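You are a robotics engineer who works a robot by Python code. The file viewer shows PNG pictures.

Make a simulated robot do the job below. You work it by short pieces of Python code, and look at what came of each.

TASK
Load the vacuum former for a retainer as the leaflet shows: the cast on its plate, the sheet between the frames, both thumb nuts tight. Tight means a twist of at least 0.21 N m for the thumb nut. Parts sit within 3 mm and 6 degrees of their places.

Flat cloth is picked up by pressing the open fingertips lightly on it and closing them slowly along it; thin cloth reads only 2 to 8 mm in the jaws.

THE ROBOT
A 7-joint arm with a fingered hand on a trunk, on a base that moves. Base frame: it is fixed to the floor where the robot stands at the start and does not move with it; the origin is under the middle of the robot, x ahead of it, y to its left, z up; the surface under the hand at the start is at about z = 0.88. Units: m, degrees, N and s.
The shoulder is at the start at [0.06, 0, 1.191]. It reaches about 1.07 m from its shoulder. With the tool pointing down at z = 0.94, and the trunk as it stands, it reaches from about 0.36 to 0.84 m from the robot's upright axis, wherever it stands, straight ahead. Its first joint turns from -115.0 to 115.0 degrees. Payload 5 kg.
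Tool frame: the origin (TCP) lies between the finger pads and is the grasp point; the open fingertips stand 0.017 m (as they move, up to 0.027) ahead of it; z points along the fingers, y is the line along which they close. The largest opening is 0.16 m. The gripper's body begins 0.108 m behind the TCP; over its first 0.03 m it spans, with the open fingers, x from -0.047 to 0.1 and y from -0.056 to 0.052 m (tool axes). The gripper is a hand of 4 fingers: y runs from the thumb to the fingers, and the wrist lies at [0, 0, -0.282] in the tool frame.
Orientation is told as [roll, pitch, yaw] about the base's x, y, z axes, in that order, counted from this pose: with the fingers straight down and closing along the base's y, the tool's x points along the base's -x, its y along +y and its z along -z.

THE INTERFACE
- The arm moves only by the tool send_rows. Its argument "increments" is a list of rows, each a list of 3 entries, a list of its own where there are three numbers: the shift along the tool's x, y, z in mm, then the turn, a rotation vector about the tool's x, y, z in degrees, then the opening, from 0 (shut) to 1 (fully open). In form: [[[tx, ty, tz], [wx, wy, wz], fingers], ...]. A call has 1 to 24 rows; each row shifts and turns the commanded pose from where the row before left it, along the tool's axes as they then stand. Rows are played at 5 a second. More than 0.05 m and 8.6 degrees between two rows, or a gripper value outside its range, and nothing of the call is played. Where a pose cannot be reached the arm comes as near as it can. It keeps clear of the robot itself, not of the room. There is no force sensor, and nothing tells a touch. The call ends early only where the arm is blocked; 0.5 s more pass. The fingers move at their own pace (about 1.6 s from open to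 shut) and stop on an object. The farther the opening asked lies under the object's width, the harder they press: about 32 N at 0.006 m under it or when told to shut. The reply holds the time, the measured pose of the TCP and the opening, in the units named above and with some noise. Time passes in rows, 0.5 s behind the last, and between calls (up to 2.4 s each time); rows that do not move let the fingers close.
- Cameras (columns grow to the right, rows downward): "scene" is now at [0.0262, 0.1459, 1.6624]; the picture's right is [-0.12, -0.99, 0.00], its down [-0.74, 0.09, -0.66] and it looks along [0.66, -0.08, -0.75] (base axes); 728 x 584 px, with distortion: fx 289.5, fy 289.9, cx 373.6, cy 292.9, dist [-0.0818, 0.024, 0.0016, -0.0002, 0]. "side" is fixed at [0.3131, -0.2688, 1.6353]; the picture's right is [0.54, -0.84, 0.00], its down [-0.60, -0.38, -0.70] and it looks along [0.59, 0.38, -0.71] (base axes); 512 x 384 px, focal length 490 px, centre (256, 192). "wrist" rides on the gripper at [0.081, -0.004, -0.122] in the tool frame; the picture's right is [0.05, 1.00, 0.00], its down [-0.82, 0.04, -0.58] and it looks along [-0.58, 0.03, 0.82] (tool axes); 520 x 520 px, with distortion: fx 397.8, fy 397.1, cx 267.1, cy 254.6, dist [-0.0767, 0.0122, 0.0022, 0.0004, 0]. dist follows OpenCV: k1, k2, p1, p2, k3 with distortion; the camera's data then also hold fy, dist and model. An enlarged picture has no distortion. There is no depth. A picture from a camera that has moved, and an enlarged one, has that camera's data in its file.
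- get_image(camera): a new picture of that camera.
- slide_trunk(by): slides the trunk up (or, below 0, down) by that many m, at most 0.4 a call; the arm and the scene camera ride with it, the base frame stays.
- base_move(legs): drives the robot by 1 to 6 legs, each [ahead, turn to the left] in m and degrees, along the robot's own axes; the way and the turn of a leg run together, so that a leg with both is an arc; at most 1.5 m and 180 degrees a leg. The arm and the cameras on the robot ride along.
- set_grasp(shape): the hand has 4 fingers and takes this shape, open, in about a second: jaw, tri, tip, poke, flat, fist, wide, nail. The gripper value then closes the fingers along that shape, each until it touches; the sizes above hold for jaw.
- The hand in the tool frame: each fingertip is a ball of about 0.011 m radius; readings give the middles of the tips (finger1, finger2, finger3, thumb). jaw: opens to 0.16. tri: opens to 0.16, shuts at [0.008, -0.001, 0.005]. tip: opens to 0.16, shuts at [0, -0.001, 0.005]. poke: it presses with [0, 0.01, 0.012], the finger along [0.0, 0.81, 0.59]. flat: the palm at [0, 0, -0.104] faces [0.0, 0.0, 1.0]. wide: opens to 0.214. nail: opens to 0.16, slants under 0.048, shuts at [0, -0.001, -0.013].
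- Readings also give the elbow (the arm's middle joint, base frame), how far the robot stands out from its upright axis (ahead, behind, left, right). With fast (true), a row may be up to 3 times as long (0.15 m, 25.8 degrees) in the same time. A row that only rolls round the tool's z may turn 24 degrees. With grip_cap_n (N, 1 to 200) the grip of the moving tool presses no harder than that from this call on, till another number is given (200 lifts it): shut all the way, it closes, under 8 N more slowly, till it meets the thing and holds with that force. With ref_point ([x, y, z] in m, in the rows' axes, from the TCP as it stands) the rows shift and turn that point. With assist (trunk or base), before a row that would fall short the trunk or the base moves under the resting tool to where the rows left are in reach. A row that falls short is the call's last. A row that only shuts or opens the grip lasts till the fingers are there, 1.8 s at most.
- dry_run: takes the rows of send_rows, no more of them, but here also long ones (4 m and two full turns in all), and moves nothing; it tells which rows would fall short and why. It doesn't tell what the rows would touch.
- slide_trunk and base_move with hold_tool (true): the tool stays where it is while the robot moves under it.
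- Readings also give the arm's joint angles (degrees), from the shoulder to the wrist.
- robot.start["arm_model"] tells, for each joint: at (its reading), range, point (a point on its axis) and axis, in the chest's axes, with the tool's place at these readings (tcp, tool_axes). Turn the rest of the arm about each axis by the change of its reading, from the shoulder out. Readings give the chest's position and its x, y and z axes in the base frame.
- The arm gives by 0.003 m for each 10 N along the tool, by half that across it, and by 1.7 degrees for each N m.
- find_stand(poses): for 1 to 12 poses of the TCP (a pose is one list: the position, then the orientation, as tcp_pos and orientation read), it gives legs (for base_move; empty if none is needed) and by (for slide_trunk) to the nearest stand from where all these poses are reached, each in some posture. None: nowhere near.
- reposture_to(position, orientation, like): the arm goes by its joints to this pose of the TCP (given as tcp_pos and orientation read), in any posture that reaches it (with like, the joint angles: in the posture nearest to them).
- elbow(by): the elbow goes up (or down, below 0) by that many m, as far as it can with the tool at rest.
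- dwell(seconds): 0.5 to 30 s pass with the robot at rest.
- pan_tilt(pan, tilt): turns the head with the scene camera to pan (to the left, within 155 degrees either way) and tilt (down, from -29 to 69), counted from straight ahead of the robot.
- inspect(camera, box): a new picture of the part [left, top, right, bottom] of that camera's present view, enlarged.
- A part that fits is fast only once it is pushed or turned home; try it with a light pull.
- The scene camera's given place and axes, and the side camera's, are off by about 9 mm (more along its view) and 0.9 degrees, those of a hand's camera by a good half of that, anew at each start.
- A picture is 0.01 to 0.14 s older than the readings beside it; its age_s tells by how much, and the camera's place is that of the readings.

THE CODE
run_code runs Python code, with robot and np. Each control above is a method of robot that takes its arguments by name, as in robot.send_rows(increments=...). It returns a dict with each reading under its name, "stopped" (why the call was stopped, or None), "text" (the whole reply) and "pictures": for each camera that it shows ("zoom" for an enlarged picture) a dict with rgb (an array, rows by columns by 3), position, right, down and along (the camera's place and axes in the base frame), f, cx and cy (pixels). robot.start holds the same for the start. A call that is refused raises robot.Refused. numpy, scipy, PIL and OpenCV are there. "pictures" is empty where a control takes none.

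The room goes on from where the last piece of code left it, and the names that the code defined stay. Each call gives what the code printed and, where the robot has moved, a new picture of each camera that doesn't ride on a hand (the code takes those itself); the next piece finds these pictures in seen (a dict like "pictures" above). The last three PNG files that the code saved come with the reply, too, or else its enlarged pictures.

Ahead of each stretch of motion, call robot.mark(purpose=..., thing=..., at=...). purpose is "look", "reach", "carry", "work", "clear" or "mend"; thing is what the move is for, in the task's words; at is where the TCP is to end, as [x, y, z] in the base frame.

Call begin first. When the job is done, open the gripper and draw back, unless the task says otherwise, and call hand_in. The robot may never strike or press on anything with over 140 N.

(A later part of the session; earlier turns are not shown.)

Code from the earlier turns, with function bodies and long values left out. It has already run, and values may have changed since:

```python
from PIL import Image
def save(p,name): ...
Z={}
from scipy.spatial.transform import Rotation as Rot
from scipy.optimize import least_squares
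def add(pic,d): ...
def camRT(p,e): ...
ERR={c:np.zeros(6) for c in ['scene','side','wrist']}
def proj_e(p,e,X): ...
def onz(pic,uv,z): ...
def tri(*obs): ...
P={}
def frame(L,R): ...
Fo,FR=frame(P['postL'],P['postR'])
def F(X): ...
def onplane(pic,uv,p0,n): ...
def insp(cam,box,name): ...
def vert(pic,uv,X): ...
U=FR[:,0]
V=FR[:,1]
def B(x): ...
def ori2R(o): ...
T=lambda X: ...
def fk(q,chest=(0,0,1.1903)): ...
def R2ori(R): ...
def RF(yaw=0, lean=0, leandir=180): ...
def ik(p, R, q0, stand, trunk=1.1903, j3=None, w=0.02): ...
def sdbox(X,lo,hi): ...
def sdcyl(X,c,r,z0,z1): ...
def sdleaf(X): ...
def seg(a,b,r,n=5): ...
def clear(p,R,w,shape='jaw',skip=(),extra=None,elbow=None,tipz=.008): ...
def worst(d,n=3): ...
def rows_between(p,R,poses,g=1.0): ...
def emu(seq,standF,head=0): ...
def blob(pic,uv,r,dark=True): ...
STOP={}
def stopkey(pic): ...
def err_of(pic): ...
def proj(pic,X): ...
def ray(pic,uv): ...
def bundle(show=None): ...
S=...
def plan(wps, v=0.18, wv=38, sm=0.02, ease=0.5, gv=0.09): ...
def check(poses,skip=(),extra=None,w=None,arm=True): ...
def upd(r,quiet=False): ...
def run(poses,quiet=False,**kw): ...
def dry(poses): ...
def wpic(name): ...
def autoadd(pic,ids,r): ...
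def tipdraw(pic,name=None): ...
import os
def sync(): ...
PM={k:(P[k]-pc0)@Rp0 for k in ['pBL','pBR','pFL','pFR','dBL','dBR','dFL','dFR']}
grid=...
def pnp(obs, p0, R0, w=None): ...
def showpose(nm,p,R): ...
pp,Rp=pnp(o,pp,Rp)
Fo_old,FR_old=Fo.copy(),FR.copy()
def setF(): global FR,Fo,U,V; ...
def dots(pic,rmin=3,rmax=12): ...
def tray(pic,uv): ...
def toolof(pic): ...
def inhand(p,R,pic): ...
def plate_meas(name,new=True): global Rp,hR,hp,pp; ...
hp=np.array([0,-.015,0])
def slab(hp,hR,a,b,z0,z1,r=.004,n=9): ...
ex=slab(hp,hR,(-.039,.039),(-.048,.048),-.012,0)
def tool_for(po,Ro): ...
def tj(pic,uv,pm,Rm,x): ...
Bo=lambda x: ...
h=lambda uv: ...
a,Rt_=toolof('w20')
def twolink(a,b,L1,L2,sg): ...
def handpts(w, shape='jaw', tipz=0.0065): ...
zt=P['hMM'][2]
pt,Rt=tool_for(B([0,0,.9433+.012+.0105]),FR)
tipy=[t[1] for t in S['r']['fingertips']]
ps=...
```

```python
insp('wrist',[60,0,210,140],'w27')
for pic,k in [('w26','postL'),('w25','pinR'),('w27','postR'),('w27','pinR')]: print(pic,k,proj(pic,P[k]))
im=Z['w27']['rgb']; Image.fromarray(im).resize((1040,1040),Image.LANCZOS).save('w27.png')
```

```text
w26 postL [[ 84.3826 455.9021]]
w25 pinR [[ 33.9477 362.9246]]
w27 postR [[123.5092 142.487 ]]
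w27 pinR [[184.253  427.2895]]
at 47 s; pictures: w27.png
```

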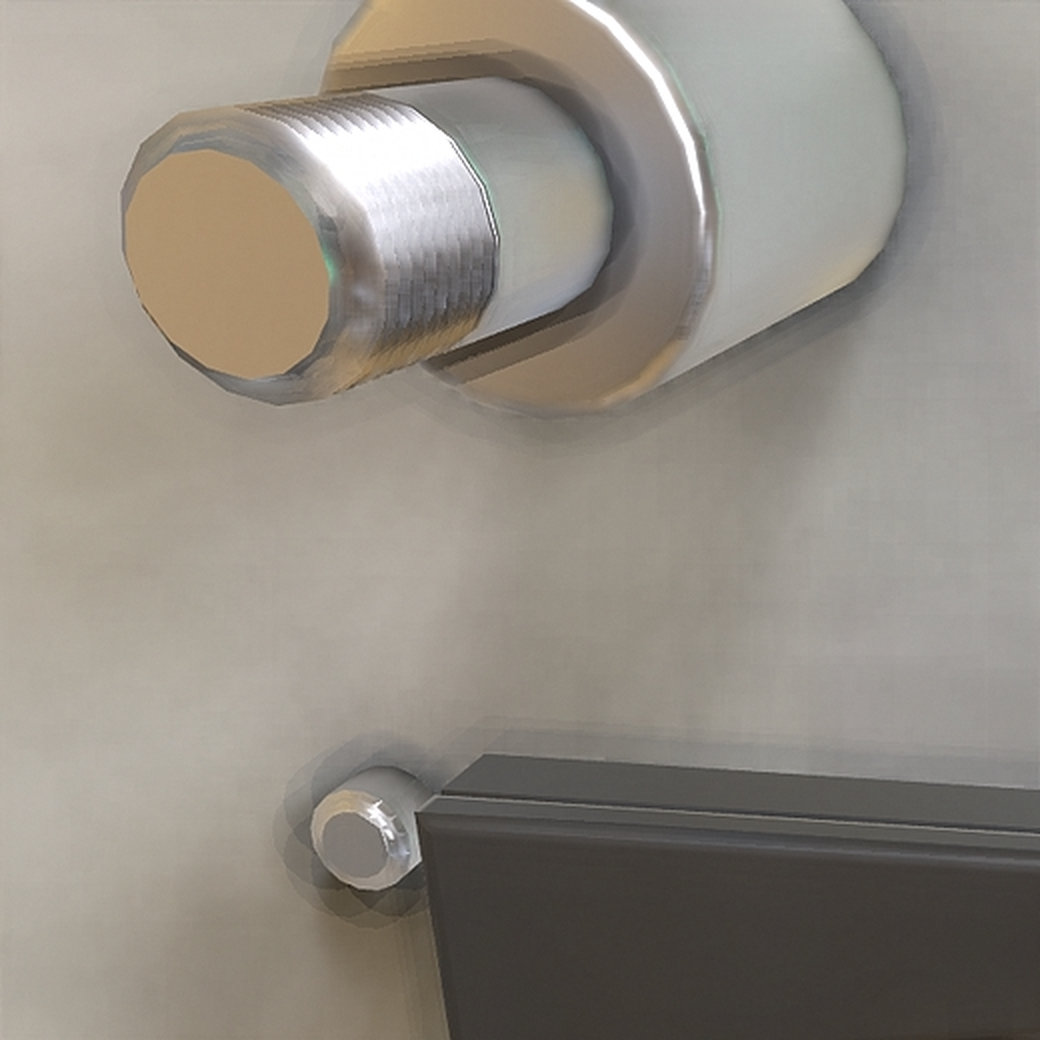

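```python
add('w26',dict(postL=(81,453.5))); add('w27',dict(postR=h((228,264)),pinR=h((353,843))))
bundle(['postL','postR','hMM','pinL','pinR','rL','rR','bL','bR','pBL','pBR','pFL','pFR','nutN','shB'])
setF()
plate_meas('w23',False)
print('stud top dia',np.linalg.norm(onz('w27',h((205,152)),P['postR'][2])-onz('w27',h((251,376)),P['postR'][2])), 'stud dia',np.linalg.norm(onz('w27',h((225,107)),P['postR'][2]-.002)-onz('w27',h((281,404)),P['postR'][2]-.002)))
print('pin dia',np.linalg.norm(onz('w27',h((350,790)),P['pinR'][2]-.001)-onz('w27',h((376,889)),P['pinR'][2]-.001)))
print('shoulder z',vert('w26',(127,268),P['postL']),'thread start',vert('w26',(104,363),P['postL']))
X=Rp@PM['pBR']+pp; print('plate layers',X[2],[vert('w27',h(p),X)-X[2] for p in [(417,812),(440,793),(485,755)]])
```

```text
scene [ 1.0733 -0.527   9.5095] [ 1.0198 -0.338   0.2546] sd [1.8 2.4 2.6]
side [-3.7418 -0.3944 -1.4706] [ 0.0163 -0.1069 -0.2433] sd [2.2 2.4 2.3]
wrist [ 1.3856 -0.3103 -1.4745] [ 0.3546  0.0025 -0.6348] sd [0.8 1.6 2.2]
 stop scene [ 0.01 -0.    0.05] [ 0.02 -0.01  0.01]
 stop wrist [ 0.02 -0.07  0.1 ] [ 0.04  0.02 -0.01]
 stop wrist [-0.17  0.56 -0.21] [-0.06 -0.04 -0.03]
 stop wrist [ 0.11 -0.63  0.03] [ 0.08 -0.01  0.02]
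 stop wrist [-0.02  0.03 -0.07] [-0.01  0.01 -0.03]
 stop wrist [0.09 0.08 0.11] [-0.01  0.02  0.02]
postL [0.0002 0.0738 1.0206] sd [0.8 0.8 2.7] [1.0, 0.6, 1.7, 1.0, 0.2]
postR [ 0.0006 -0.0742  1.0205] sd [0.8 0.7 2.7] [0.3, 0.3, 0.6, 0.1]
pinL [0.0264 0.0362 0.9496] sd [0.8 0.8 2.8] [0.6, 0.6, 1.1, 1.5]
pinR [ 0.0266 -0.0361  0.9495] sd [0.8 0.7 2.8] [1.0, 0.9, 0.3, 0.4]
hMM [0.0003 0.0001 0.9434] sd [0.7 0.7 2.7] [0.0, 0.0, 0.0, 0.0]
bL [ 0.3614 -0.0361  0.9103] sd [1.4 1.2 3. ] [0.9, 1.3, 0.3]
bR [ 0.3649 -0.1844  0.9104] sd [1.5 1.3 3. ] [0.3, 0.8, 0.5]
nutN [ 0.195  -0.1286  0.9054] sd [1.3 1.  3.1] [0.3, 0.1, 0.4]
shB [ 0.2671 -0.184   0.9882] sd [1.7 1.2 3.2] [0.8, 0.9, 0.5]
rR [0.3633 0.0149 0.9104] sd [1.3 1.2 3. ] [0.7, 0.8, 0.9]
rL [0.3596 0.1633 0.9103] sd [1.4 1.3 3. ] [0.6, 1.4, 0.5, 0.3, 0.6]
pBL [0.2558 0.1756 0.9116] sd [1.  1.1 2.8] [0.2, 1.1, 0.2, 0.7, 0.1]
pBR [0.2581 0.0815 0.9116] sd [0.9 1.  2.8] [0.2, 0.7, 0.7, 1.0]
pFR [0.1802 0.0797 0.9116] sd [0.8 0.9 2.8] [1.9, 1.8, 0.9, 1.0]
pFL [0.1777 0.1735 0.9117] sd [0.9 1.  2.8] [2.2, 0.5, 0.9, 0.5]
F origin [0.5751 0.1231 0.    ] -20.8278687449778 top 0.9434268593018422 posts [0.0002 0.0737 1.0206] [ 0.0001 -0.0743  1.0205] pins [0.0263 0.036  0.9496] [ 0.0262 -0.0362  0.9495]
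tool by camera [-0.039  -0.0017  0.9862] minus cmd [ 1.3 -1.8  1.2] [0.03 0.2  0.42]
 pnp rms 0.43 sd mm [0.05 0.09 0.16] deg [0.15 0.17 0.06]
 pnp rms 0.43 sd mm [0.05 0.09 0.16] deg [0.15 0.17 0.06]
plate [-0.03   -0.0016  0.985 ] [0.13 0.1  0.42] n 30 in hand [-0.0001 -0.009   0.0011] [ 0.26 -0.13  0.18]
  tip in plate [-0.0468 -0.03   -0.0044]
  tip in plate [-0.0769  0.0004 -0.0059]
  tip in plate [-0.048   0.03   -0.0048]
  tip in plate [ 0.0482 -0.0004 -0.0027]
stud top dia 0.005818801218699598 stud dia 0.007869613406367808
pin dia 0.005899485939334591
shoulder z 0.9902971656184241 thread start 1.0068745552752845
plate layers 0.9848410558934725 [np.float64(0.00019852346402737808), np.float64(-0.0032529659498110597), np.float64(-0.010569669862650954)]
at 47 s; pictures: none, as the robot has not moved
```

```python
insp('scene',[280,268,326,312],'l4')
insp('scene',[255,262,295,300],'l5')
```

```text
at 47 s; pictures: l4.png, l5.png
```

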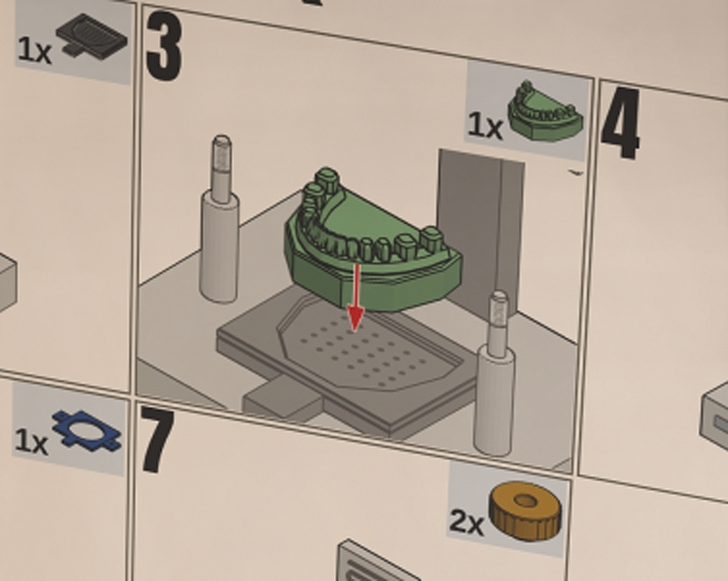

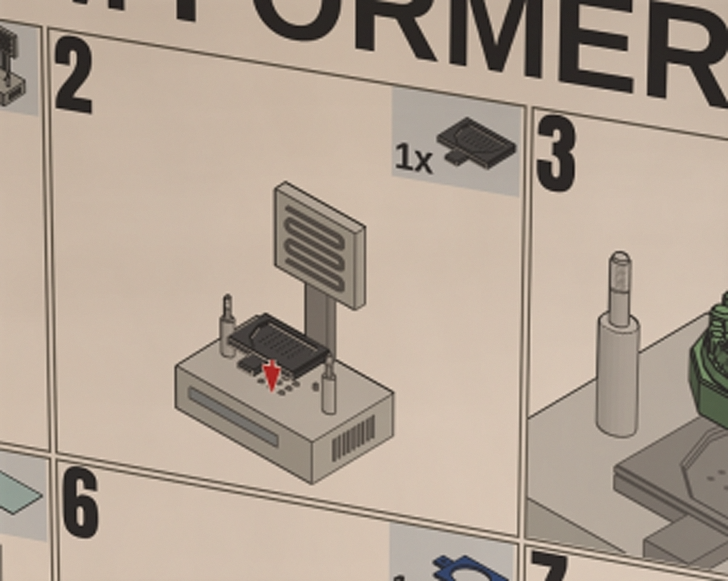

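```python
la=B([-.1171,0,.8866]); le=FR@np.array([.1519,0,.2594]); le/=np.linalg.norm(le); ln=np.cross(V,le)
def leaf2(pic,uv):
    X=onplane(pic,uv,la,ln)-la; return np.array([-X@V,X@le])
zp=.0108
fix=[((221,139),[0,.074,.0772]),((499,294),[0,-.074,.0772]),((220,199),[0,.074,.047]),((496,354),[0,-.074,.047]),((218,295),[0,.074,0]),((492,447),[0,-.074,0])]
mov=[((217,331),[-.039,.047,zp]),((389,426),[-.039,-.047,zp]),((217,349),[-.039,.047,0])]
for uv,m in [((304,341),[-.01,.021,zp-.003]),((381,384),[-.01,-.021,zp-.003]),((424,362),[.02,-.021,zp-.003])]: mov.append((blob('l4',uv,6),m))
def res(v):
    az,el,s,x0,y0,du,asp,sh=v; r=[]
    ex_=np.array([np.sin(az),-np.cos(az),0]); ey=np.array([np.cos(az)*np.sin(el),np.sin(az)*np.sin(el),np.cos(el)])
    for L,d in[(fix,0),(mov,du)]:
        for uv,m in L:
            m=np.array(m)+[d,0,0]; a,b=m@ex_,m@ey; r+=list((np.array([a+sh*b,b*(1+asp)])*s+[x0,y0]-leaf2('l4',uv))/s*1000)
    return np.array(r+[asp/.02,sh/.02])
s=least_squares(res,[.6,.5,.4,-.3,.2,0,0,0]); print(s.x,np.degrees(s.x[:2]),s.fun.round(1),np.sqrt(np.diag(np.linalg.inv(s.jac.T@s.jac)))[5]*.5)
```

```text
[ 0.6131  0.5475  0.5238 -0.2901  0.1957  0.0004 -0.002  -0.005 ] [35.1273 31.3668] [ 0.2  0.1 -0.1  0.2  0.1 -0.4  0.  -0.1 -0.   0.4 -0.1 -0.2 -0.1  0.6  0.4 -0.2 -0.2 -0.8 -0.1 -0.1 -0.1  1.   0.  -0.4 -0.1 -0.2] 0.0005121190588220292
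at 47 s; pictures: none, as the robot has not moved
```

```python
def corr(po,Ro,pd,Rd):
    # commanded tool pose that takes an object from (po,Ro) to (pd,Rd)
    D=Rd@Ro.T; return pd+D@(S['pc']-po),D@S['Rc']
ZF=P['hMM'][2]
pt,Rt=corr(pp,Rp,B([0,0,ZF+.0108+.0098]),FR)
mid=pt-U*.014+[0,0,.004]
ps=plan([(mid,Rt,0),(pt,Rt,0)],v=[.05,.03]); _=check(ps,extra=ex,w=tipy)
r=run(ps); plate_meas('w28'); os.remove('w28.png'); wpic('w29')
insp('wrist',[150,0,330,90],'w30'); insp('wrist',[170,330,330,520],'w31'); insp('side',[85,240,205,350],'s17')
for pic,k in [('w30','postR'),('w31','postL')]: print(pic,k,proj(pic,P[k]))
```

```text
8 rows; clear former:3 column:7 heater:9 coil:10 postL:18 | ik err 0.0 [ -20.   22.  -22.  123. -156.  -43.   22.]
t 48.7 stopped None F [-0.0082  0.0001  0.9639] ori [0.4, 0.0, 69.3] w 0.0812 q [-27.7, 23.8, -30.8, 122.5, -148.8, -45.0, 15.9] tr 1.1906
  meas-cmd mm [ 2.  -1.6 -0.1] deg [0.16 0.34 0.37] tips [[0.0298, 0.0379, 0.0058], [-0.0007, 0.0679, 0.0074], [-0.0302, 0.0389, 0.0061], [0.0005, -0.0572, 0.0036]]
tool by camera [-0.0087 -0.0004  0.9646] minus cmd [ 1.5 -2.1  0.7] [0.18 0.3  0.34]
 pnp rms 0.42 sd mm [0.05 0.08 0.16] deg [0.15 0.17 0.06]
 pnp rms 0.42 sd mm [0.05 0.08 0.16] deg [0.15 0.17 0.06]
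plate [ 0.0002 -0.0004  0.9635] [ 0.12  0.08 -0.08] n 30 in hand [-0.0001 -0.009   0.0011] [ 0.28 -0.1   0.18]
  tip in plate [-0.0468 -0.03   -0.0044]
  tip in plate [-0.0769  0.0004 -0.0059]
  tip in plate [-0.048   0.03   -0.0048]
  tip in plate [ 0.0482 -0.0004 -0.0027]
w30 postR [[230.9013 207.1561]]
w31 postL [[197.9639 445.0782]]
at 49 s; pictures: scene, side, w30.png, w31.png, s17.png
```

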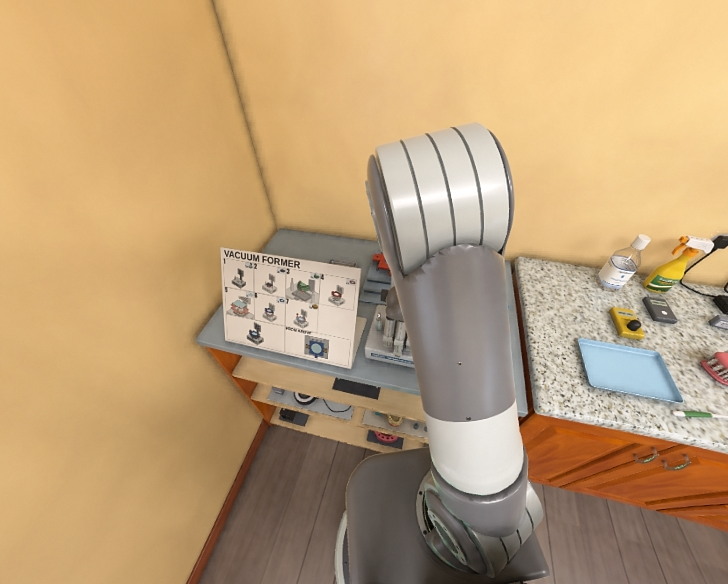

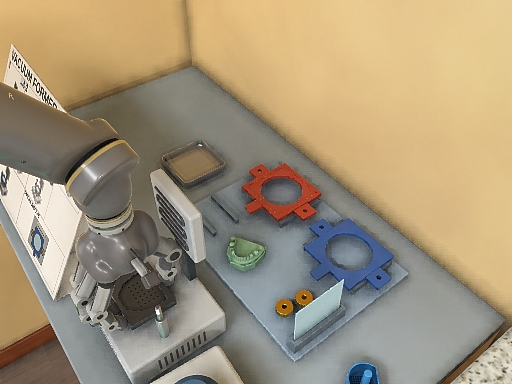

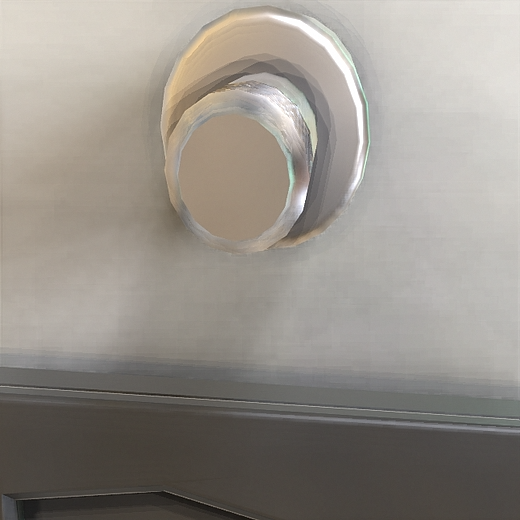

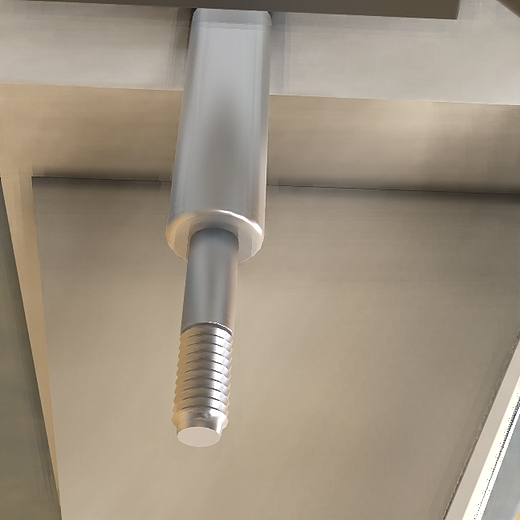

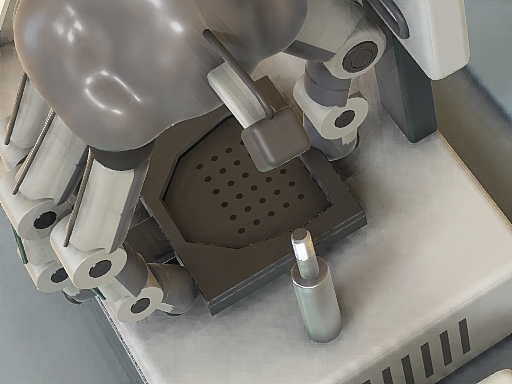

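```python
def locate(obs,sp=.001,sr=.002):
    # fit this stop's pose error to known world points: obs=(pic,X,uv,sigma)
    key=stopkey(obs[0][0])
    def res(e): return np.r_[np.concatenate([(proj_e(Z[p],ERR['wrist']+e,X)[0]-np.array(uv))/s for p,X,uv,s in obs]),e[:3]/sp,e[3:]/sr]
    s=least_squares(res,np.zeros(6),x_scale=.001); STOP[key]=s.x; R,_=camRT(Z[obs[0][0]],np.zeros(6))
    print('stop fix mm(F)',((R@s.x[:3])@FR*1000).round(2),'deg',(np.degrees(R@s.x[3:])@FR).round(2),'res',s.fun[:-6].round(1))
ZS=.9903
shL=np.r_[P['postL'][:2],ZS]; shR=np.r_[P['postR'][:2],ZS]
print(proj('w31',shL),proj('w30',shR))
locate([('w30',P['postR'],(234,174),1.5),('w31',P['postL'],(199,436),1),('w31',shL,(215,240),2),('w30',shR,(265,129),4)])
plate_meas('w28',False)
# side camera check
D=dots('s17',2,6); uv=proj('s17',grid@Rp.T+pp); dd=np.linalg.norm(uv[:,None]-D[None],axis=2); m=dd.min(1)<6
print('side dots offset px',(D[dd.argmin(1)]-uv)[m].mean(0),m.sum(),'post',proj('s17',P['postR']))
```

```text
[[213.7935 244.1875]] [[262.3353 154.2783]]
stop fix mm(F) [0.12 1.52 0.37] deg [ 0.02 -0.01  0.  ] res [-0.   0.1  0.1  0.7 -0.1 -1.8 -0.1  0.4]
tool by camera [-0.0086  0.0011  0.965 ] minus cmd [ 1.7 -0.5  1.1] [0.19 0.29 0.34]
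 pnp rms 0.42 sd mm [0.05 0.08 0.16] deg [0.15 0.17 0.06]
 pnp rms 0.42 sd mm [0.05 0.08 0.16] deg [0.15 0.17 0.06]
plate [0.0004 0.0012 0.9639] [ 0.13  0.07 -0.08] n 30 in hand [-0.0001 -0.009   0.0011] [ 0.28 -0.1   0.18]
  tip in plate [-0.0468 -0.03   -0.0044]
  tip in plate [-0.0769  0.0004 -0.0059]
  tip in plate [-0.048   0.03   -0.0048]
  tip in plate [ 0.0482 -0.0004 -0.0027]
side dots offset px [-0.5583 -0.2347] 25 post [[299.9787 234.1318]]
at 49 s; pictures: none, as the robot has not moved
```

```python
pt,Rt=corr(pp,Rp,B([0,0,pp[2]-.001]),FR)
ps=[(pt,Rt,0),(pt+[0,0,-.0005],Rt,0)]+[(pt+[0,0,-z],Rt,0) for z in [.0025,.0045,.0065,.008]]
r=run(ps)
insp('wrist',[150,0,330,90],'w32'); insp('wrist',[170,330,330,520],'w33'); insp('side',[85,240,205,350],'s18')
plate_meas('w34'); os.remove('w34.png')
for pic,k in [('w32','postR'),('w33','postL')]: print(pic,k,proj(pic,P[k]))
```

```text
t 50.0 stopped None F [-0.0092 -0.0014  0.9598] ori [0.7, 0.1, 69.2] w 0.0813 q [-27.3, 24.5, -30.5, 122.5, -148.3, -44.8, 15.4] tr 1.1913
  meas-cmd mm [ 1.4 -1.9  4.8] deg [0.19 0.71 0.19] tips [[0.0305, 0.0367, 0.0053], [-0.0002, 0.0678, 0.0071], [-0.0299, 0.0373, 0.0068], [0.0005, -0.0572, 0.0036]]
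tool by camera [-0.0103 -0.0005  0.9613] minus cmd [ 0.3 -0.9  6.3] [0.19 0.6  0.22]
 pnp rms 0.45 sd mm [0.05 0.08 0.16] deg [0.15 0.17 0.06]
 pnp rms 0.45 sd mm [0.05 0.08 0.16] deg [0.15 0.17 0.06]
plate [-0.0012 -0.0004  0.9602] [-0.14  0.35 -0.11] n 30 in hand [-0.0001 -0.0091  0.001 ] [0.24 0.04 0.16]
  tip in plate [-0.0457 -0.0307 -0.0041]
  tip in plate [-0.0769 -0.0001 -0.0058]
  tip in plate [-0.0465  0.0297 -0.0056]
  tip in plate [ 0.0481 -0.0004 -0.0028]
w32 postR [[198.7106 212.004 ]]
w33 postL [[186.2379 472.594 ]]
at 50 s; pictures: scene, side, w32.png, w33.png, s18.png
```

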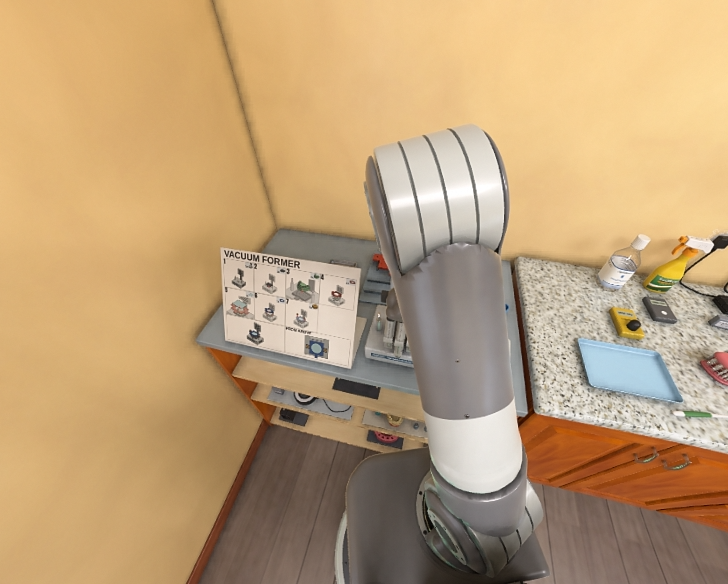

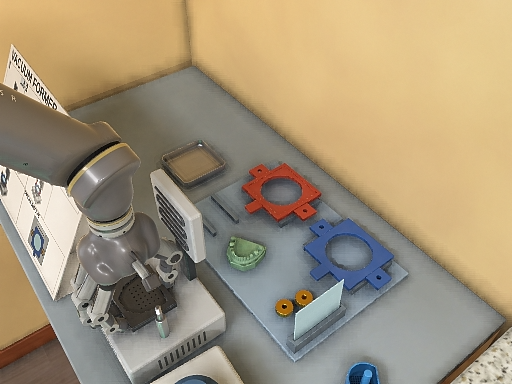

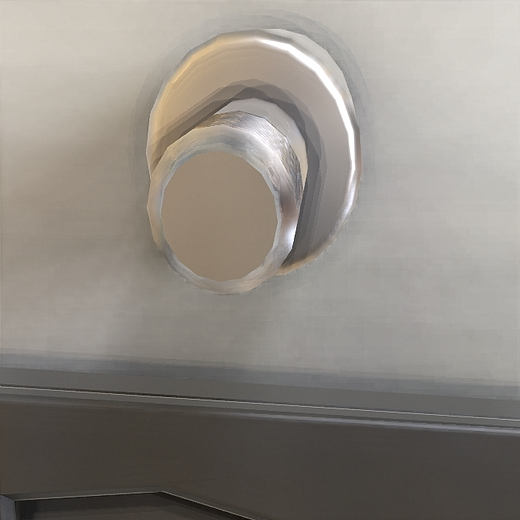

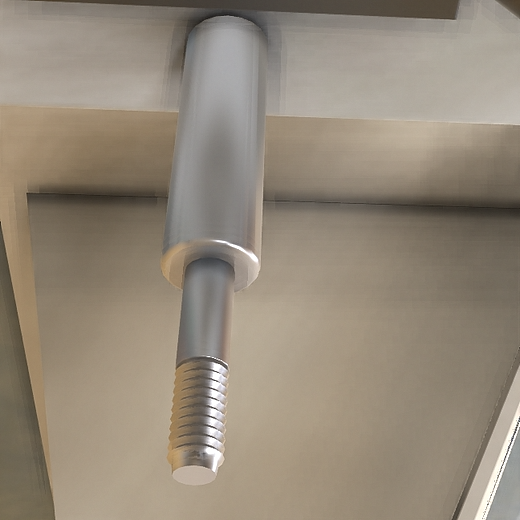

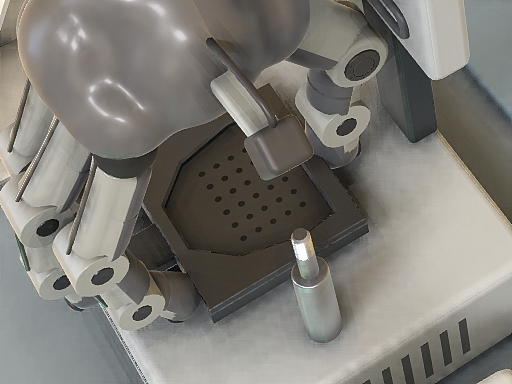

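```python
locate([('w32',P['postR'],(217,214),1.5),('w33',P['postL'],(194,475),1),('w33',shL,(210,270),2),('w32',shR,(253,154),4)])
plate_meas('w34',False)
D=dots('s18',2,6); uv=proj('s18',grid@Rp.T+pp); dd=np.linalg.norm(uv[:,None]-D[None],axis=2); m=dd.min(1)<6
print('side dots offset px',(D[dd.argmin(1)]-uv)[m].mean(0),m.sum())
```

```text
stop fix mm(F) [ 0.95  0.03 -0.34] deg [-0.01 -0.02 -0.04] res [ 0.  -0.2 -0.1  0.6 -0.  -1.8 -0.2  1. ]
tool by camera [-0.0093 -0.0004  0.961 ] minus cmd [ 1.3 -0.9  6. ] [0.19 0.59 0.18]
 pnp rms 0.45 sd mm [0.05 0.08 0.16] deg [0.15 0.17 0.06]
 pnp rms 0.45 sd mm [0.05 0.08 0.16] deg [0.15 0.17 0.06]
plate [-0.0002 -0.0004  0.9598] [-0.15  0.34 -0.15] n 30 in hand [-0.0001 -0.0091  0.001 ] [0.24 0.04 0.16]
  tip in plate [-0.0457 -0.0307 -0.0041]
  tip in plate [-0.0769 -0.0001 -0.0058]
  tip in plate [-0.0465  0.0297 -0.0056]
  tip in plate [ 0.0481 -0.0004 -0.0028]
side dots offset px [-0.5388 -0.4797] 25
at 50 s; pictures: none, as the robot has not moved
```

```python
p=S['pc']+[0,0,.0042]+V*.0003
r=run([(S['pc']+[0,0,.002],S['Rc'],0),(p,S['Rc'],0),(p,S['Rc'],0),(p,S['Rc'],0)],grip_cap_n=1)
plate_meas('w35')
insp('wrist',[150,0,330,90],'w36'); insp('wrist',[170,330,330,520],'w37')
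for pic,k in [('w36','postR'),('w37','postL')]: print(pic,k,proj(pic,P[k]))
```

```text
t 50.9 stopped None F [-0.009  -0.0014  0.9603] ori [0.3, 0.2, 69.3] w 0.0835 q [-27.8, 24.2, -30.8, 122.7, -148.8, -44.3, 15.7] tr 1.1911
  meas-cmd mm [ 1.6 -2.1  1.1] deg [0.09 0.31 0.29] tips [[0.0297, 0.0377, 0.0059], [-0.0007, 0.0684, 0.0058], [-0.0303, 0.0382, 0.0062], [0.0004, -0.0603, 0.0044]]
tool by camera [-0.0097  0.0006  0.9626] minus cmd [ 0.9 -0.2  3.5] [0.03 0.27 0.33]
 pnp rms 0.43 sd mm [0.05 0.08 0.16] deg [0.15 0.17 0.06]
 pnp rms 0.43 sd mm [0.05 0.08 0.16] deg [0.15 0.17 0.06]
plate [0.0004 0.0007 0.9612] [-0.12  0.2   0.06] n 30 in hand [-0.0001 -0.0101  0.0014] [ 0.06 -0.15  0.11]
  tip in plate [-0.0477 -0.0299 -0.0044]
  tip in plate [-0.0785  0.0004 -0.0043]
  tip in plate [-0.0484  0.0301 -0.0048]
  tip in plate [ 0.0502 -0.0004 -0.003 ]
w36 postR [[208.7207 182.0482]]
w37 postL [[187.5656 458.9307]]
at 51 s; pictures: scene, side, w35.png, w36.png, w37.png
```

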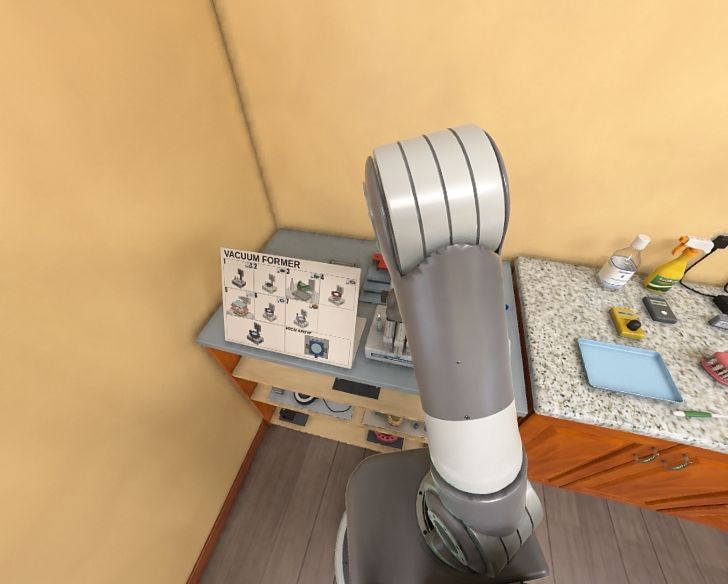

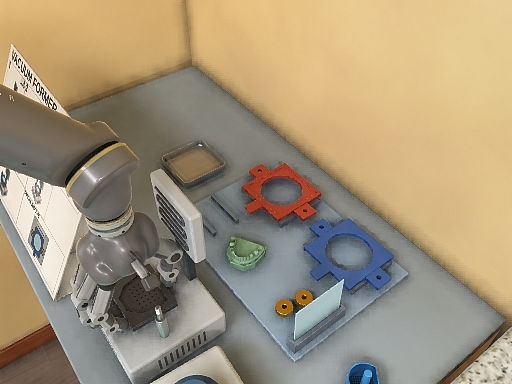

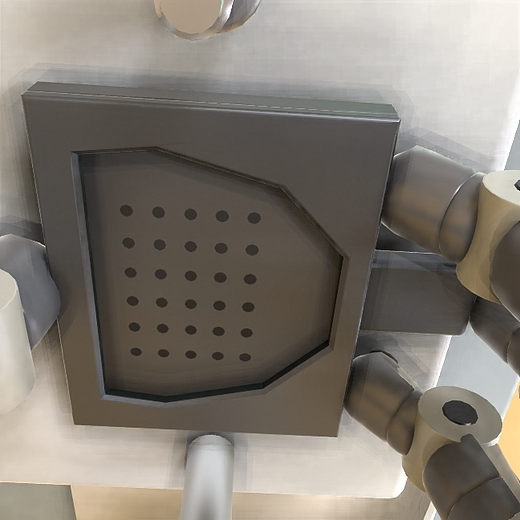

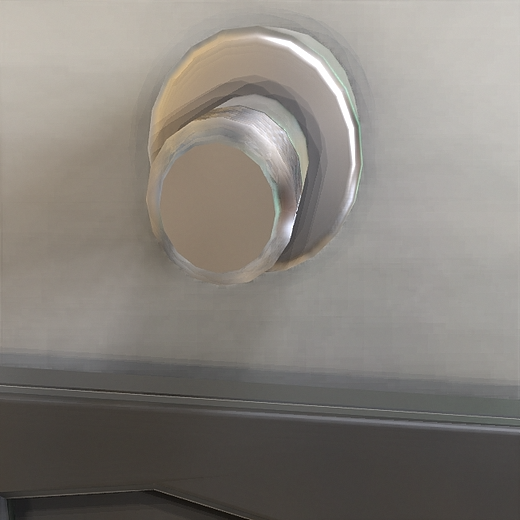

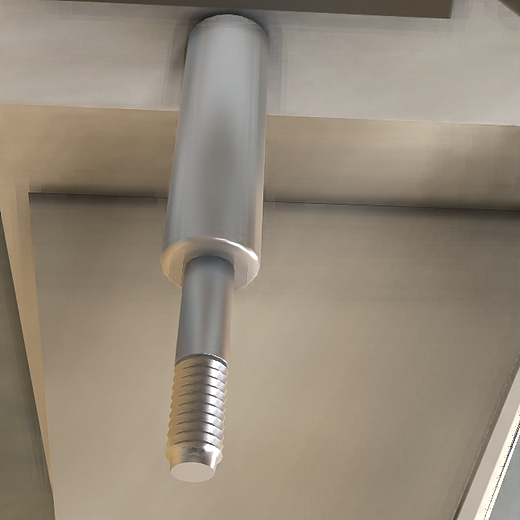

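```python
p=S['pc']-U*.0011
r=run([(p,S['Rc'],0),(p,S['Rc'],0)],quiet=True)
r=run([(p,S['Rc'],.124/.16)])
hp0=hp.copy(); hp=hp+[0,0,.005]
plate_meas('w38')
insp('side',[85,240,205,350],'s19')
```

```text
t 53.1 stopped None F [-0.0131 -0.0017  0.9592] ori [-0.1, 0.3, 69.3] w 0.1298 q [-28.2, 23.9, -30.9, 123.5, -149.2, -43.3, 15.5] tr 1.1911
  meas-cmd mm [-1.4 -2.5  0. ] deg [-0.01 -0.09  0.29] tips [[0.0296, 0.0731, 0.0065], [-0.0008, 0.0752, 0.0063], [-0.0295, 0.0731, 0.0061], [0.0, -0.0771, 0.0047]]
tool by camera [-0.0136 -0.0015  0.9607] minus cmd [-1.9 -2.3  1.5] [-0.01 -0.15  0.3 ]
 pnp rms 0.41 sd mm [0.06 0.08 0.17] deg [0.16 0.18 0.06]
 pnp rms 0.41 sd mm [0.06 0.08 0.17] deg [0.16 0.18 0.06]
plate [-0.0003 -0.0008  0.9538] [-0.05  0.05 -0.11] n 30 in hand [-0.0008 -0.0132  0.0069] [-0.21 -0.26  0.24]
  tip in plate [-0.0862 -0.0307  0.0002]
  tip in plate [-0.0884 -0.0003  0.0003]
  tip in plate [-0.0865  0.0284  0.0004]
  tip in plate [ 0.0639 -0.0005  0.0024]
at 53 s; pictures: scene, side, w38.png, s19.png
```

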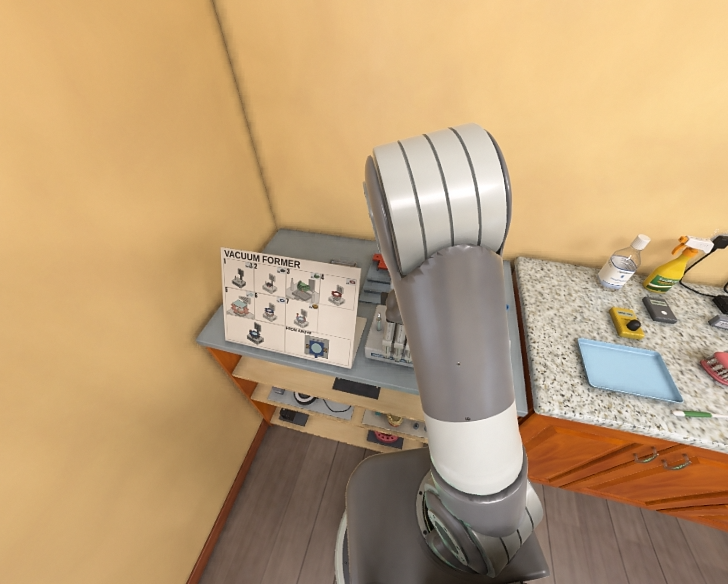

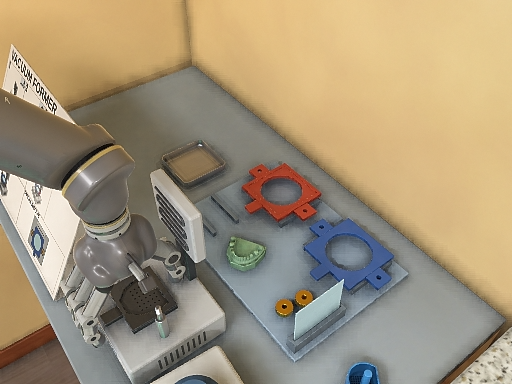

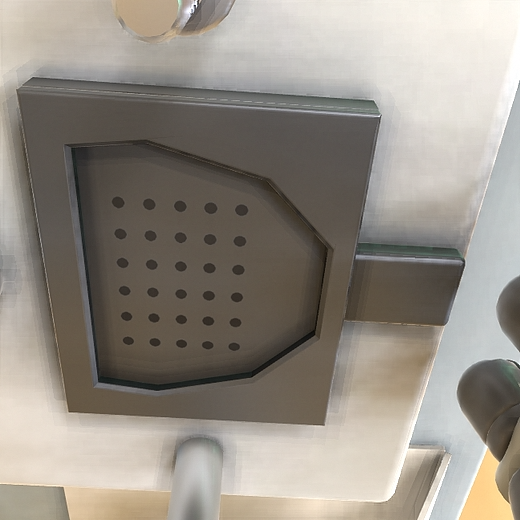

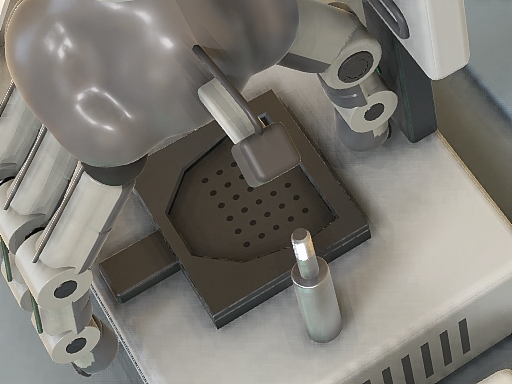

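```python
PLp,PLR=pp.copy(),Rp.copy()
cs=dict(BR=((392,160),(128,35)),BL=((198,96),(236,207)),FL=((168,260),(331,70)),L3=((138,200),(319,143)))
for k,(a,b) in cs.items(): print(k,F(tri(('s10',a),('w6',b))))
zc=.8985
C={k:F(onz('s10',p,zc)) for k,p in dict(FL=(168,260),FR=(248,286),R3=(323,262),R2=(381,198),BR=(392,160),L3=(138,200),L2=(156,130),BL=(198,96)).items()}
print(C); print('bottom',vert('s10',(248,316),B(C['FR'])),vert('s10',(168,288),B(C['FL'])))
print('tray corner',F(tri(('c3',(495,552)),('w2',(143,18)),('s2',(144,375)))),F(tri(('c3',(542,128)),('w2',(35,422)),('s2',(424,155)))))
bm=(C['BR']+C['BL'])/2; fm=(C['FL']+C['FR'])/2; d=bm-fm; yawc=np.degrees(np.arctan2(d[1],d[0])); cm=(bm+fm)/2; print(cm,yawc,np.linalg.norm(d))
p=S['pc']; Rc=S['Rc']; f=F(p); Rg=RF(90+yawc)
ps=plan([(B(f+[-.008,0,.014]),Rc,.124/.16),(B(f+[-.034,0,.035]),Rc,.11/.16),(B([-.04,0,1.19]),RF(100),.085/.16),(B([-.01,0,1.215]),RF(104),.085/.16),(B([.19,cm[1],1.215]),Rg,.085/.16),(B([cm[0],cm[1],1.18]),Rg,.085/.16),(B([cm[0],cm[1],.975]),Rg,.085/.16)],v=[.05,.1,.22,.22,.22,.22,.2])
_=check(ps); dry(ps)
```

```text
BR [ 0.248  -0.0081  0.9031]
BL [0.2162 0.0489 0.8991]
FL [ 0.1727 -0.0013  0.9072]
L3 [0.1791 0.0237 0.9039]
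{'FL': array([0.1763, 0.004 , 0.8985]), 'FR': array([ 0.1896, -0.0171,  0.8985]), 'R3': array([ 0.212 , -0.0231,  0.8985]), 'R2': array([ 0.2394, -0.0146,  0.8985]), 'BR': array([ 0.2505, -0.0053,  0.8985]), 'L3': array([0.1815, 0.0271, 0.8985]), 'L2': array([0.2004, 0.0456, 0.8985]), 'BL': array([0.218 , 0.0489, 0.8985])}
bottom 0.8837931718802161 0.8848666976579739
tray corner [ 0.1526 -0.2091  0.8866] [ 0.428  -0.202   0.8895]
[0.2086 0.0076 0.8985] 28.92791056468174 0.058610218244836636
22 rows; clear former:0 column:5 heater:10 coil:12 postR:51 | ik err 0.0 [ -13.   48.  -31.   79. -134.  -70.  -11.]
every row is in reach
at 53 s; pictures: scene, side
```

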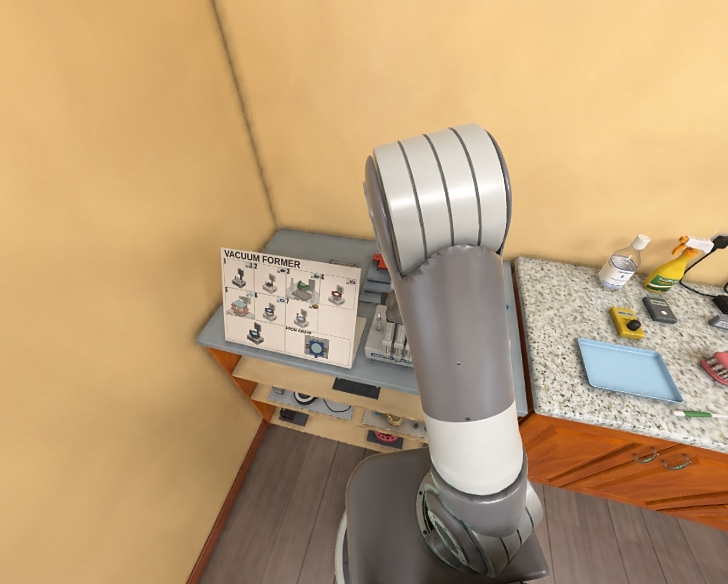

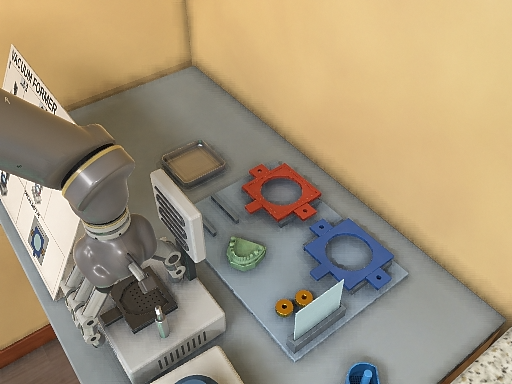

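```python
cm=cm+[-.002,-.003,0]
ps=plan([(B(f+[-.007,0,.015]),Rc,.124/.16),(B(f+[-.034,0,.035]),Rc,.118/.16),(B([-.04,0,1.19]),RF(100),.085/.16),(B([-.01,0,1.215]),RF(104),.085/.16),(B([.19,cm[1],1.215]),Rg,.085/.16),(B([cm[0],cm[1],1.18]),Rg,.085/.16),(B([cm[0],cm[1],.975]),Rg,.085/.16)],v=[.05,.1,.22,.22,.22,.22,.2])
robot.mark(purpose='reach',thing='cast',at=list(B([cm[0],cm[1],.906])))
r=run(ps,grip_cap_n=200); wpic('w39'); insp('wrist',[160,50,380,250],'w40'); insp('side',[205,222,285,282],'s20')
```

```text
t 58.0 stopped None F [0.207  0.0037 0.9741] ori [-0.1, 0.1, 98.3] w 0.0848 q [-14.9, 48.6, -33.2, 79.6, -132.2, -70.7, -12.3] tr 1.1911
  meas-cmd mm [ 0.4 -0.9 -0.9] deg [-0.04 -0.14  0.2 ] tips [[0.0305, 0.053, 0.0069], [-0.0002, 0.0527, 0.0069], [-0.0302, 0.0537, 0.0058], [-0.0006, -0.0553, 0.0042]]
at 58 s; pictures: scene, side, w39.png, w40.png, s20.png
```

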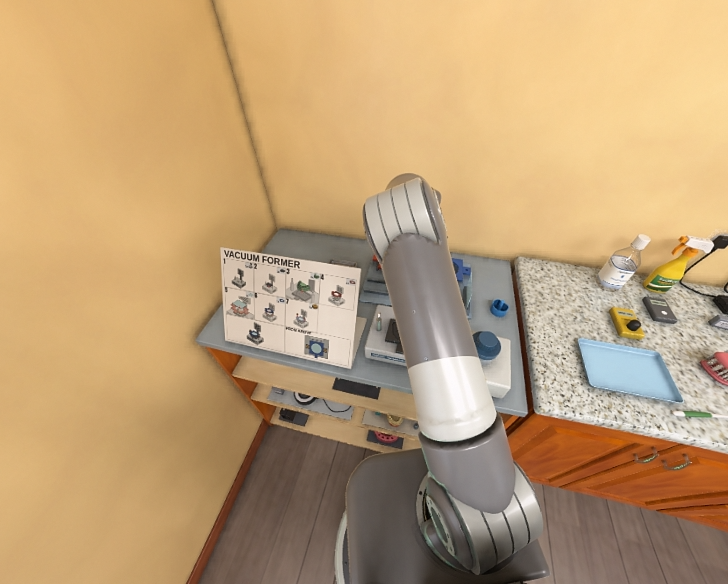

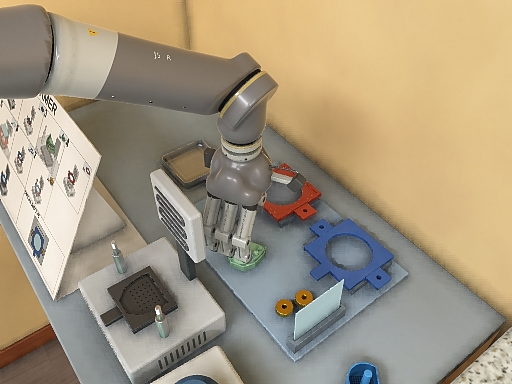

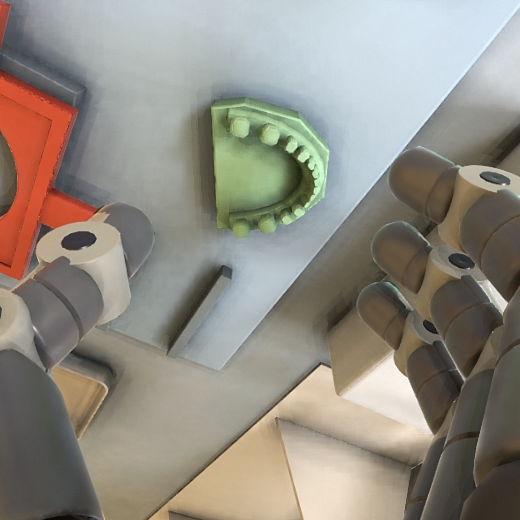

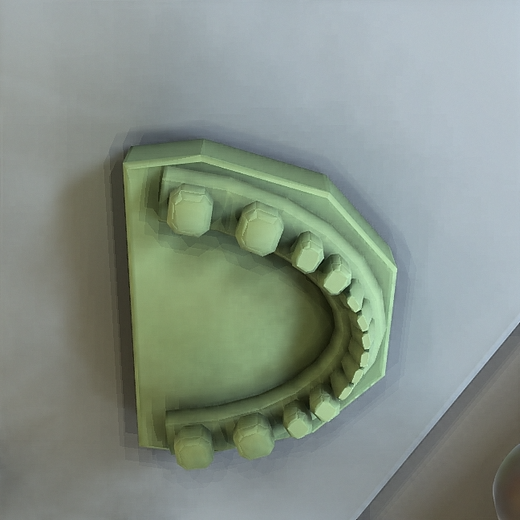

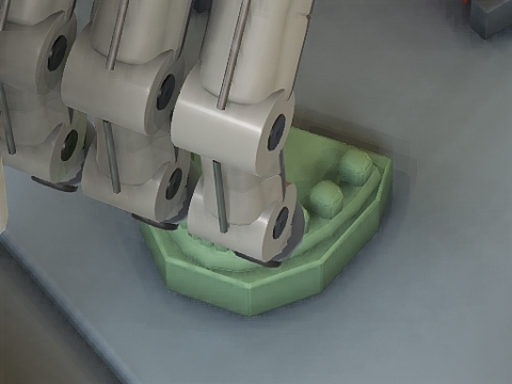

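```python
cw=dict(BR=(123,164),R2=(202,155),R3=(329,191),FR=(396,268),FL=(385,374),BL=(139,448))
csd=dict(FL=(168,260),FR=(248,286),R3=(323,262),R2=(381,198),BR=(392,160),BL=(198,96))
for k in cw:
    X=tri(('w40',cw[k]),('s10',csd[k])); print(k,F(X),np.linalg.norm(proj('w40',X)-cw[k]).round(1),np.linalg.norm(proj('s10',X)-csd[k]).round(1))
print('tray corner',F(tri(('w39',(220,369)),('c2',(92,489)),('w6',(412,496)))))
zc=.903
C={k:F(onz('w40',p,zc)) for k,p in cw.items()}; print(C)
print('bottom',vert('w40',(203,139),B(C['R2'])),vert('w40',(325,174),B(C['R3'])),vert('s10',(248,316),onz('s10',(248,286),zc)))
print('molar',F(tri(('w40',(190,218)),('s10',(356,160)))),F(tri(('w40',(260,235)),('s10',(326,191)))))
```

```text
BR [ 0.247  -0.0086  0.905 ] 4.1 2.7
R2 [ 0.2345 -0.0196  0.9081] 4.3 2.8
R3 [ 0.2084 -0.027   0.9062] 3.1 2.2
FR [ 0.1865 -0.0212  0.9061] 2.0 1.5
FL [0.1732 0.     0.9063] 3.4 2.7
BL [0.213  0.044  0.9105] 11.5 9.3
tray corner [0.1431 0.1776 0.8879]
{'BR': array([ 0.2466, -0.0073,  0.903 ]), 'R2': array([ 0.2337, -0.0177,  0.903 ]), 'R3': array([ 0.2074, -0.0258,  0.903 ]), 'FR': array([ 0.1852, -0.0202,  0.903 ]), 'FL': array([0.1715, 0.0019, 0.903 ]), 'BL': array([0.2109, 0.0516, 0.903 ])}
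bottom 0.8898342425751964 0.8897849798548898 0.8883828323083245
molar [ 0.2315 -0.0112  0.9198] [ 0.2179 -0.0154  0.9199]
at 58 s; pictures: none, as the robot has not moved
```

```python
bm=(C['BR']+C['BL'])/2; fm=(C['FL']+C['FR'])/2; d=bm-fm; yawc=np.degrees(np.arctan2(d[1],d[0])); cm=(bm+fm)/2; print(cm,yawc,np.linalg.norm(d))
a,Ra=toolof('w40'); off=(a-S['pc'])@FR; print('tool-cmd',off)
Rg=RF(90+31.4-.2)
pg=B([cm[0]-off[0],cm[1]-off[1],.9047])
ps=plan([(pg+[0,0,.02],Rg,.076/.16),(pg,Rg,.076/.16)],v=[.09,.04])
r=run(ps); insp('wrist',[90,100,440,370],'w41'); insp('side',[205,222,285,282],'s21')
a,Ra=toolof('w41'); print(F(a),(a-S['pc'])@FR)
```

```text
[0.2036 0.0065 0.903 ] 31.852450985239688 0.05931372784879994
tool-cmd [0.0008 0.0014 0.0012]
t 60.3 stopped None F [0.203  0.0045 0.9068] ori [0.4, 0.0, 100.8] w 0.0764 q [-14.3, 53.9, -31.6, 81.1, -131.5, -63.6, -19.0] tr 1.1911
  meas-cmd mm [ 0.3 -0.6  2.1] deg [-0.21  0.34  0.43] tips [[0.0297, 0.0485, 0.0062], [0.0002, 0.0489, 0.0058], [-0.0305, 0.0495, 0.0057], [-0.0004, -0.0519, 0.0038]]
[0.2033 0.0048 0.9079] [ 0.0005 -0.0003  0.0032]
at 60 s; pictures: scene, side, w41.png, s21.png
```

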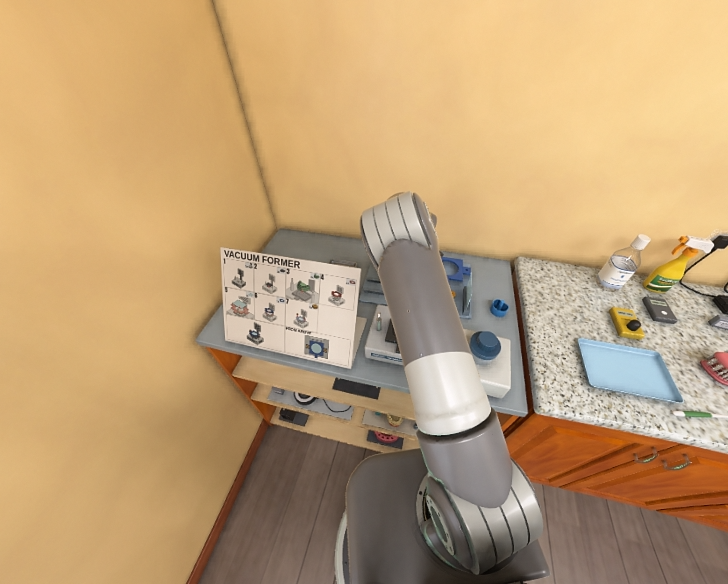

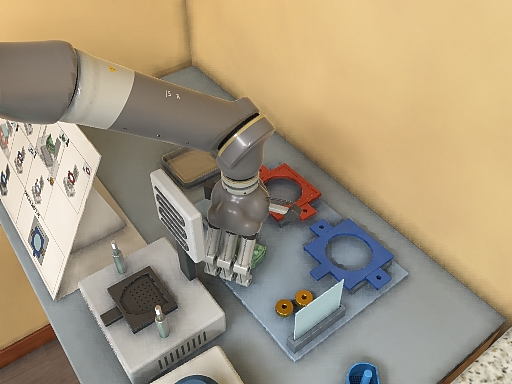

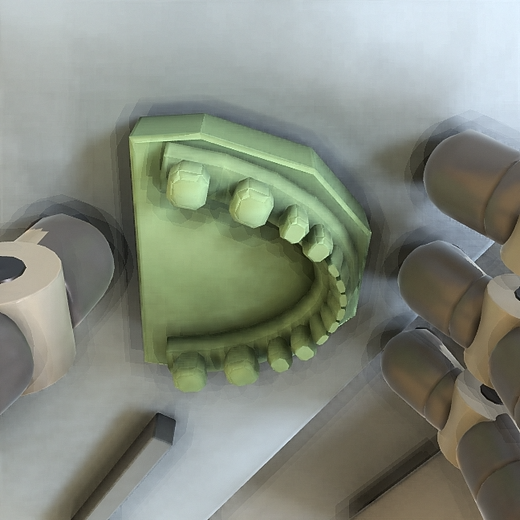

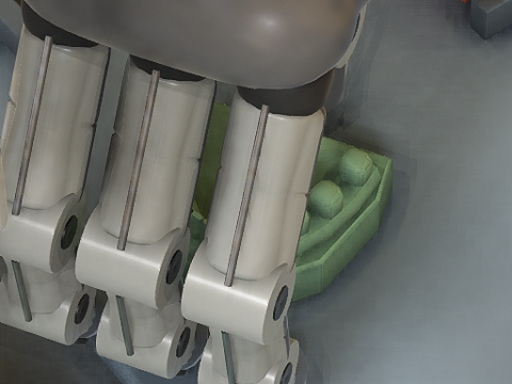

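```python
cw2=dict(BR=(130,137),R2=(203,130),R3=(311,165),FR=(370,233),BL=(146,361))
for k in cw2:
    X=tri(('w40',cw[k]),('w41',cw2[k])); print(k,F(X),np.linalg.norm(proj('w41',X)-cw2[k]).round(1), F(onz('w41',cw2[k],.903)))
cc=B(cm); Rcast=FR@Rot.from_euler('z',31.5,degrees=True).as_matrix()
CM={k:(B(v)-cc)@Rcast for k,v in C.items()}; print(CM)
r=run([(S['pc']+[0,0,.0007],S['Rc'],0)],grip_cap_n=16)
r=run([(S['pc'],S['Rc'],0)])
insp('wrist',[90,100,440,370],'w42')
```

```text
BR [ 0.2469 -0.0062  0.8994] 1.9 [ 0.2474 -0.0078  0.903 ]
R2 [ 0.233  -0.0147  0.8911] 1.1 [ 0.2346 -0.0188  0.903 ]
R3 [ 0.205  -0.0229  0.8903] 2.0 [ 0.2093 -0.0262  0.903 ]
FR [ 0.1842 -0.0194  0.8998] 0.2 [ 0.1858 -0.0204  0.903 ]
BL [0.2104 0.0539 0.8993] 0.6 [0.2116 0.0506 0.903 ]
{'BR': array([ 0.0295, -0.0342,  0.    ]), 'R2': array([ 0.013 , -0.0364,  0.    ]), 'R3': array([-0.0137, -0.0296,  0.    ]), 'FR': array([-0.0296, -0.0132,  0.    ]), 'FL': array([-0.0297,  0.0128,  0.    ]), 'BL': array([0.0298, 0.0346, 0.    ])}
t 61.2 stopped None F [0.2032 0.0045 0.9071] ori [0.3, 0.1, 100.7] w 0.0594 q [-14.3, 53.8, -31.6, 81.2, -131.5, -63.4, -19.1] tr 1.1911
  meas-cmd mm [ 0.4 -0.7  1.7] deg [-0.24  0.2   0.33] tips [[0.0308, 0.0399, 0.0055], [-0.0003, 0.0387, 0.0061], [-0.0301, 0.0413, 0.0064], [0.0002, -0.0433, 0.0035]]
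t 61.9 stopped None F [0.2032 0.0045 0.9071] ori [0.2, 0.1, 100.7] w 0.0515 q [-14.3, 53.8, -31.6, 81.3, -131.5, -63.3, -19.2] tr 1.1911
  meas-cmd mm [ 0.4 -0.7  1.7] deg [-0.19  0.12  0.33] tips [[0.0299, 0.0295, 0.006], [-0.0003, 0.0387, 0.0061], [-0.0299, 0.0311, 0.0055], [0.0001, -0.042, 0.0043]]
at 62 s; pictures: scene, side, w42.png
```

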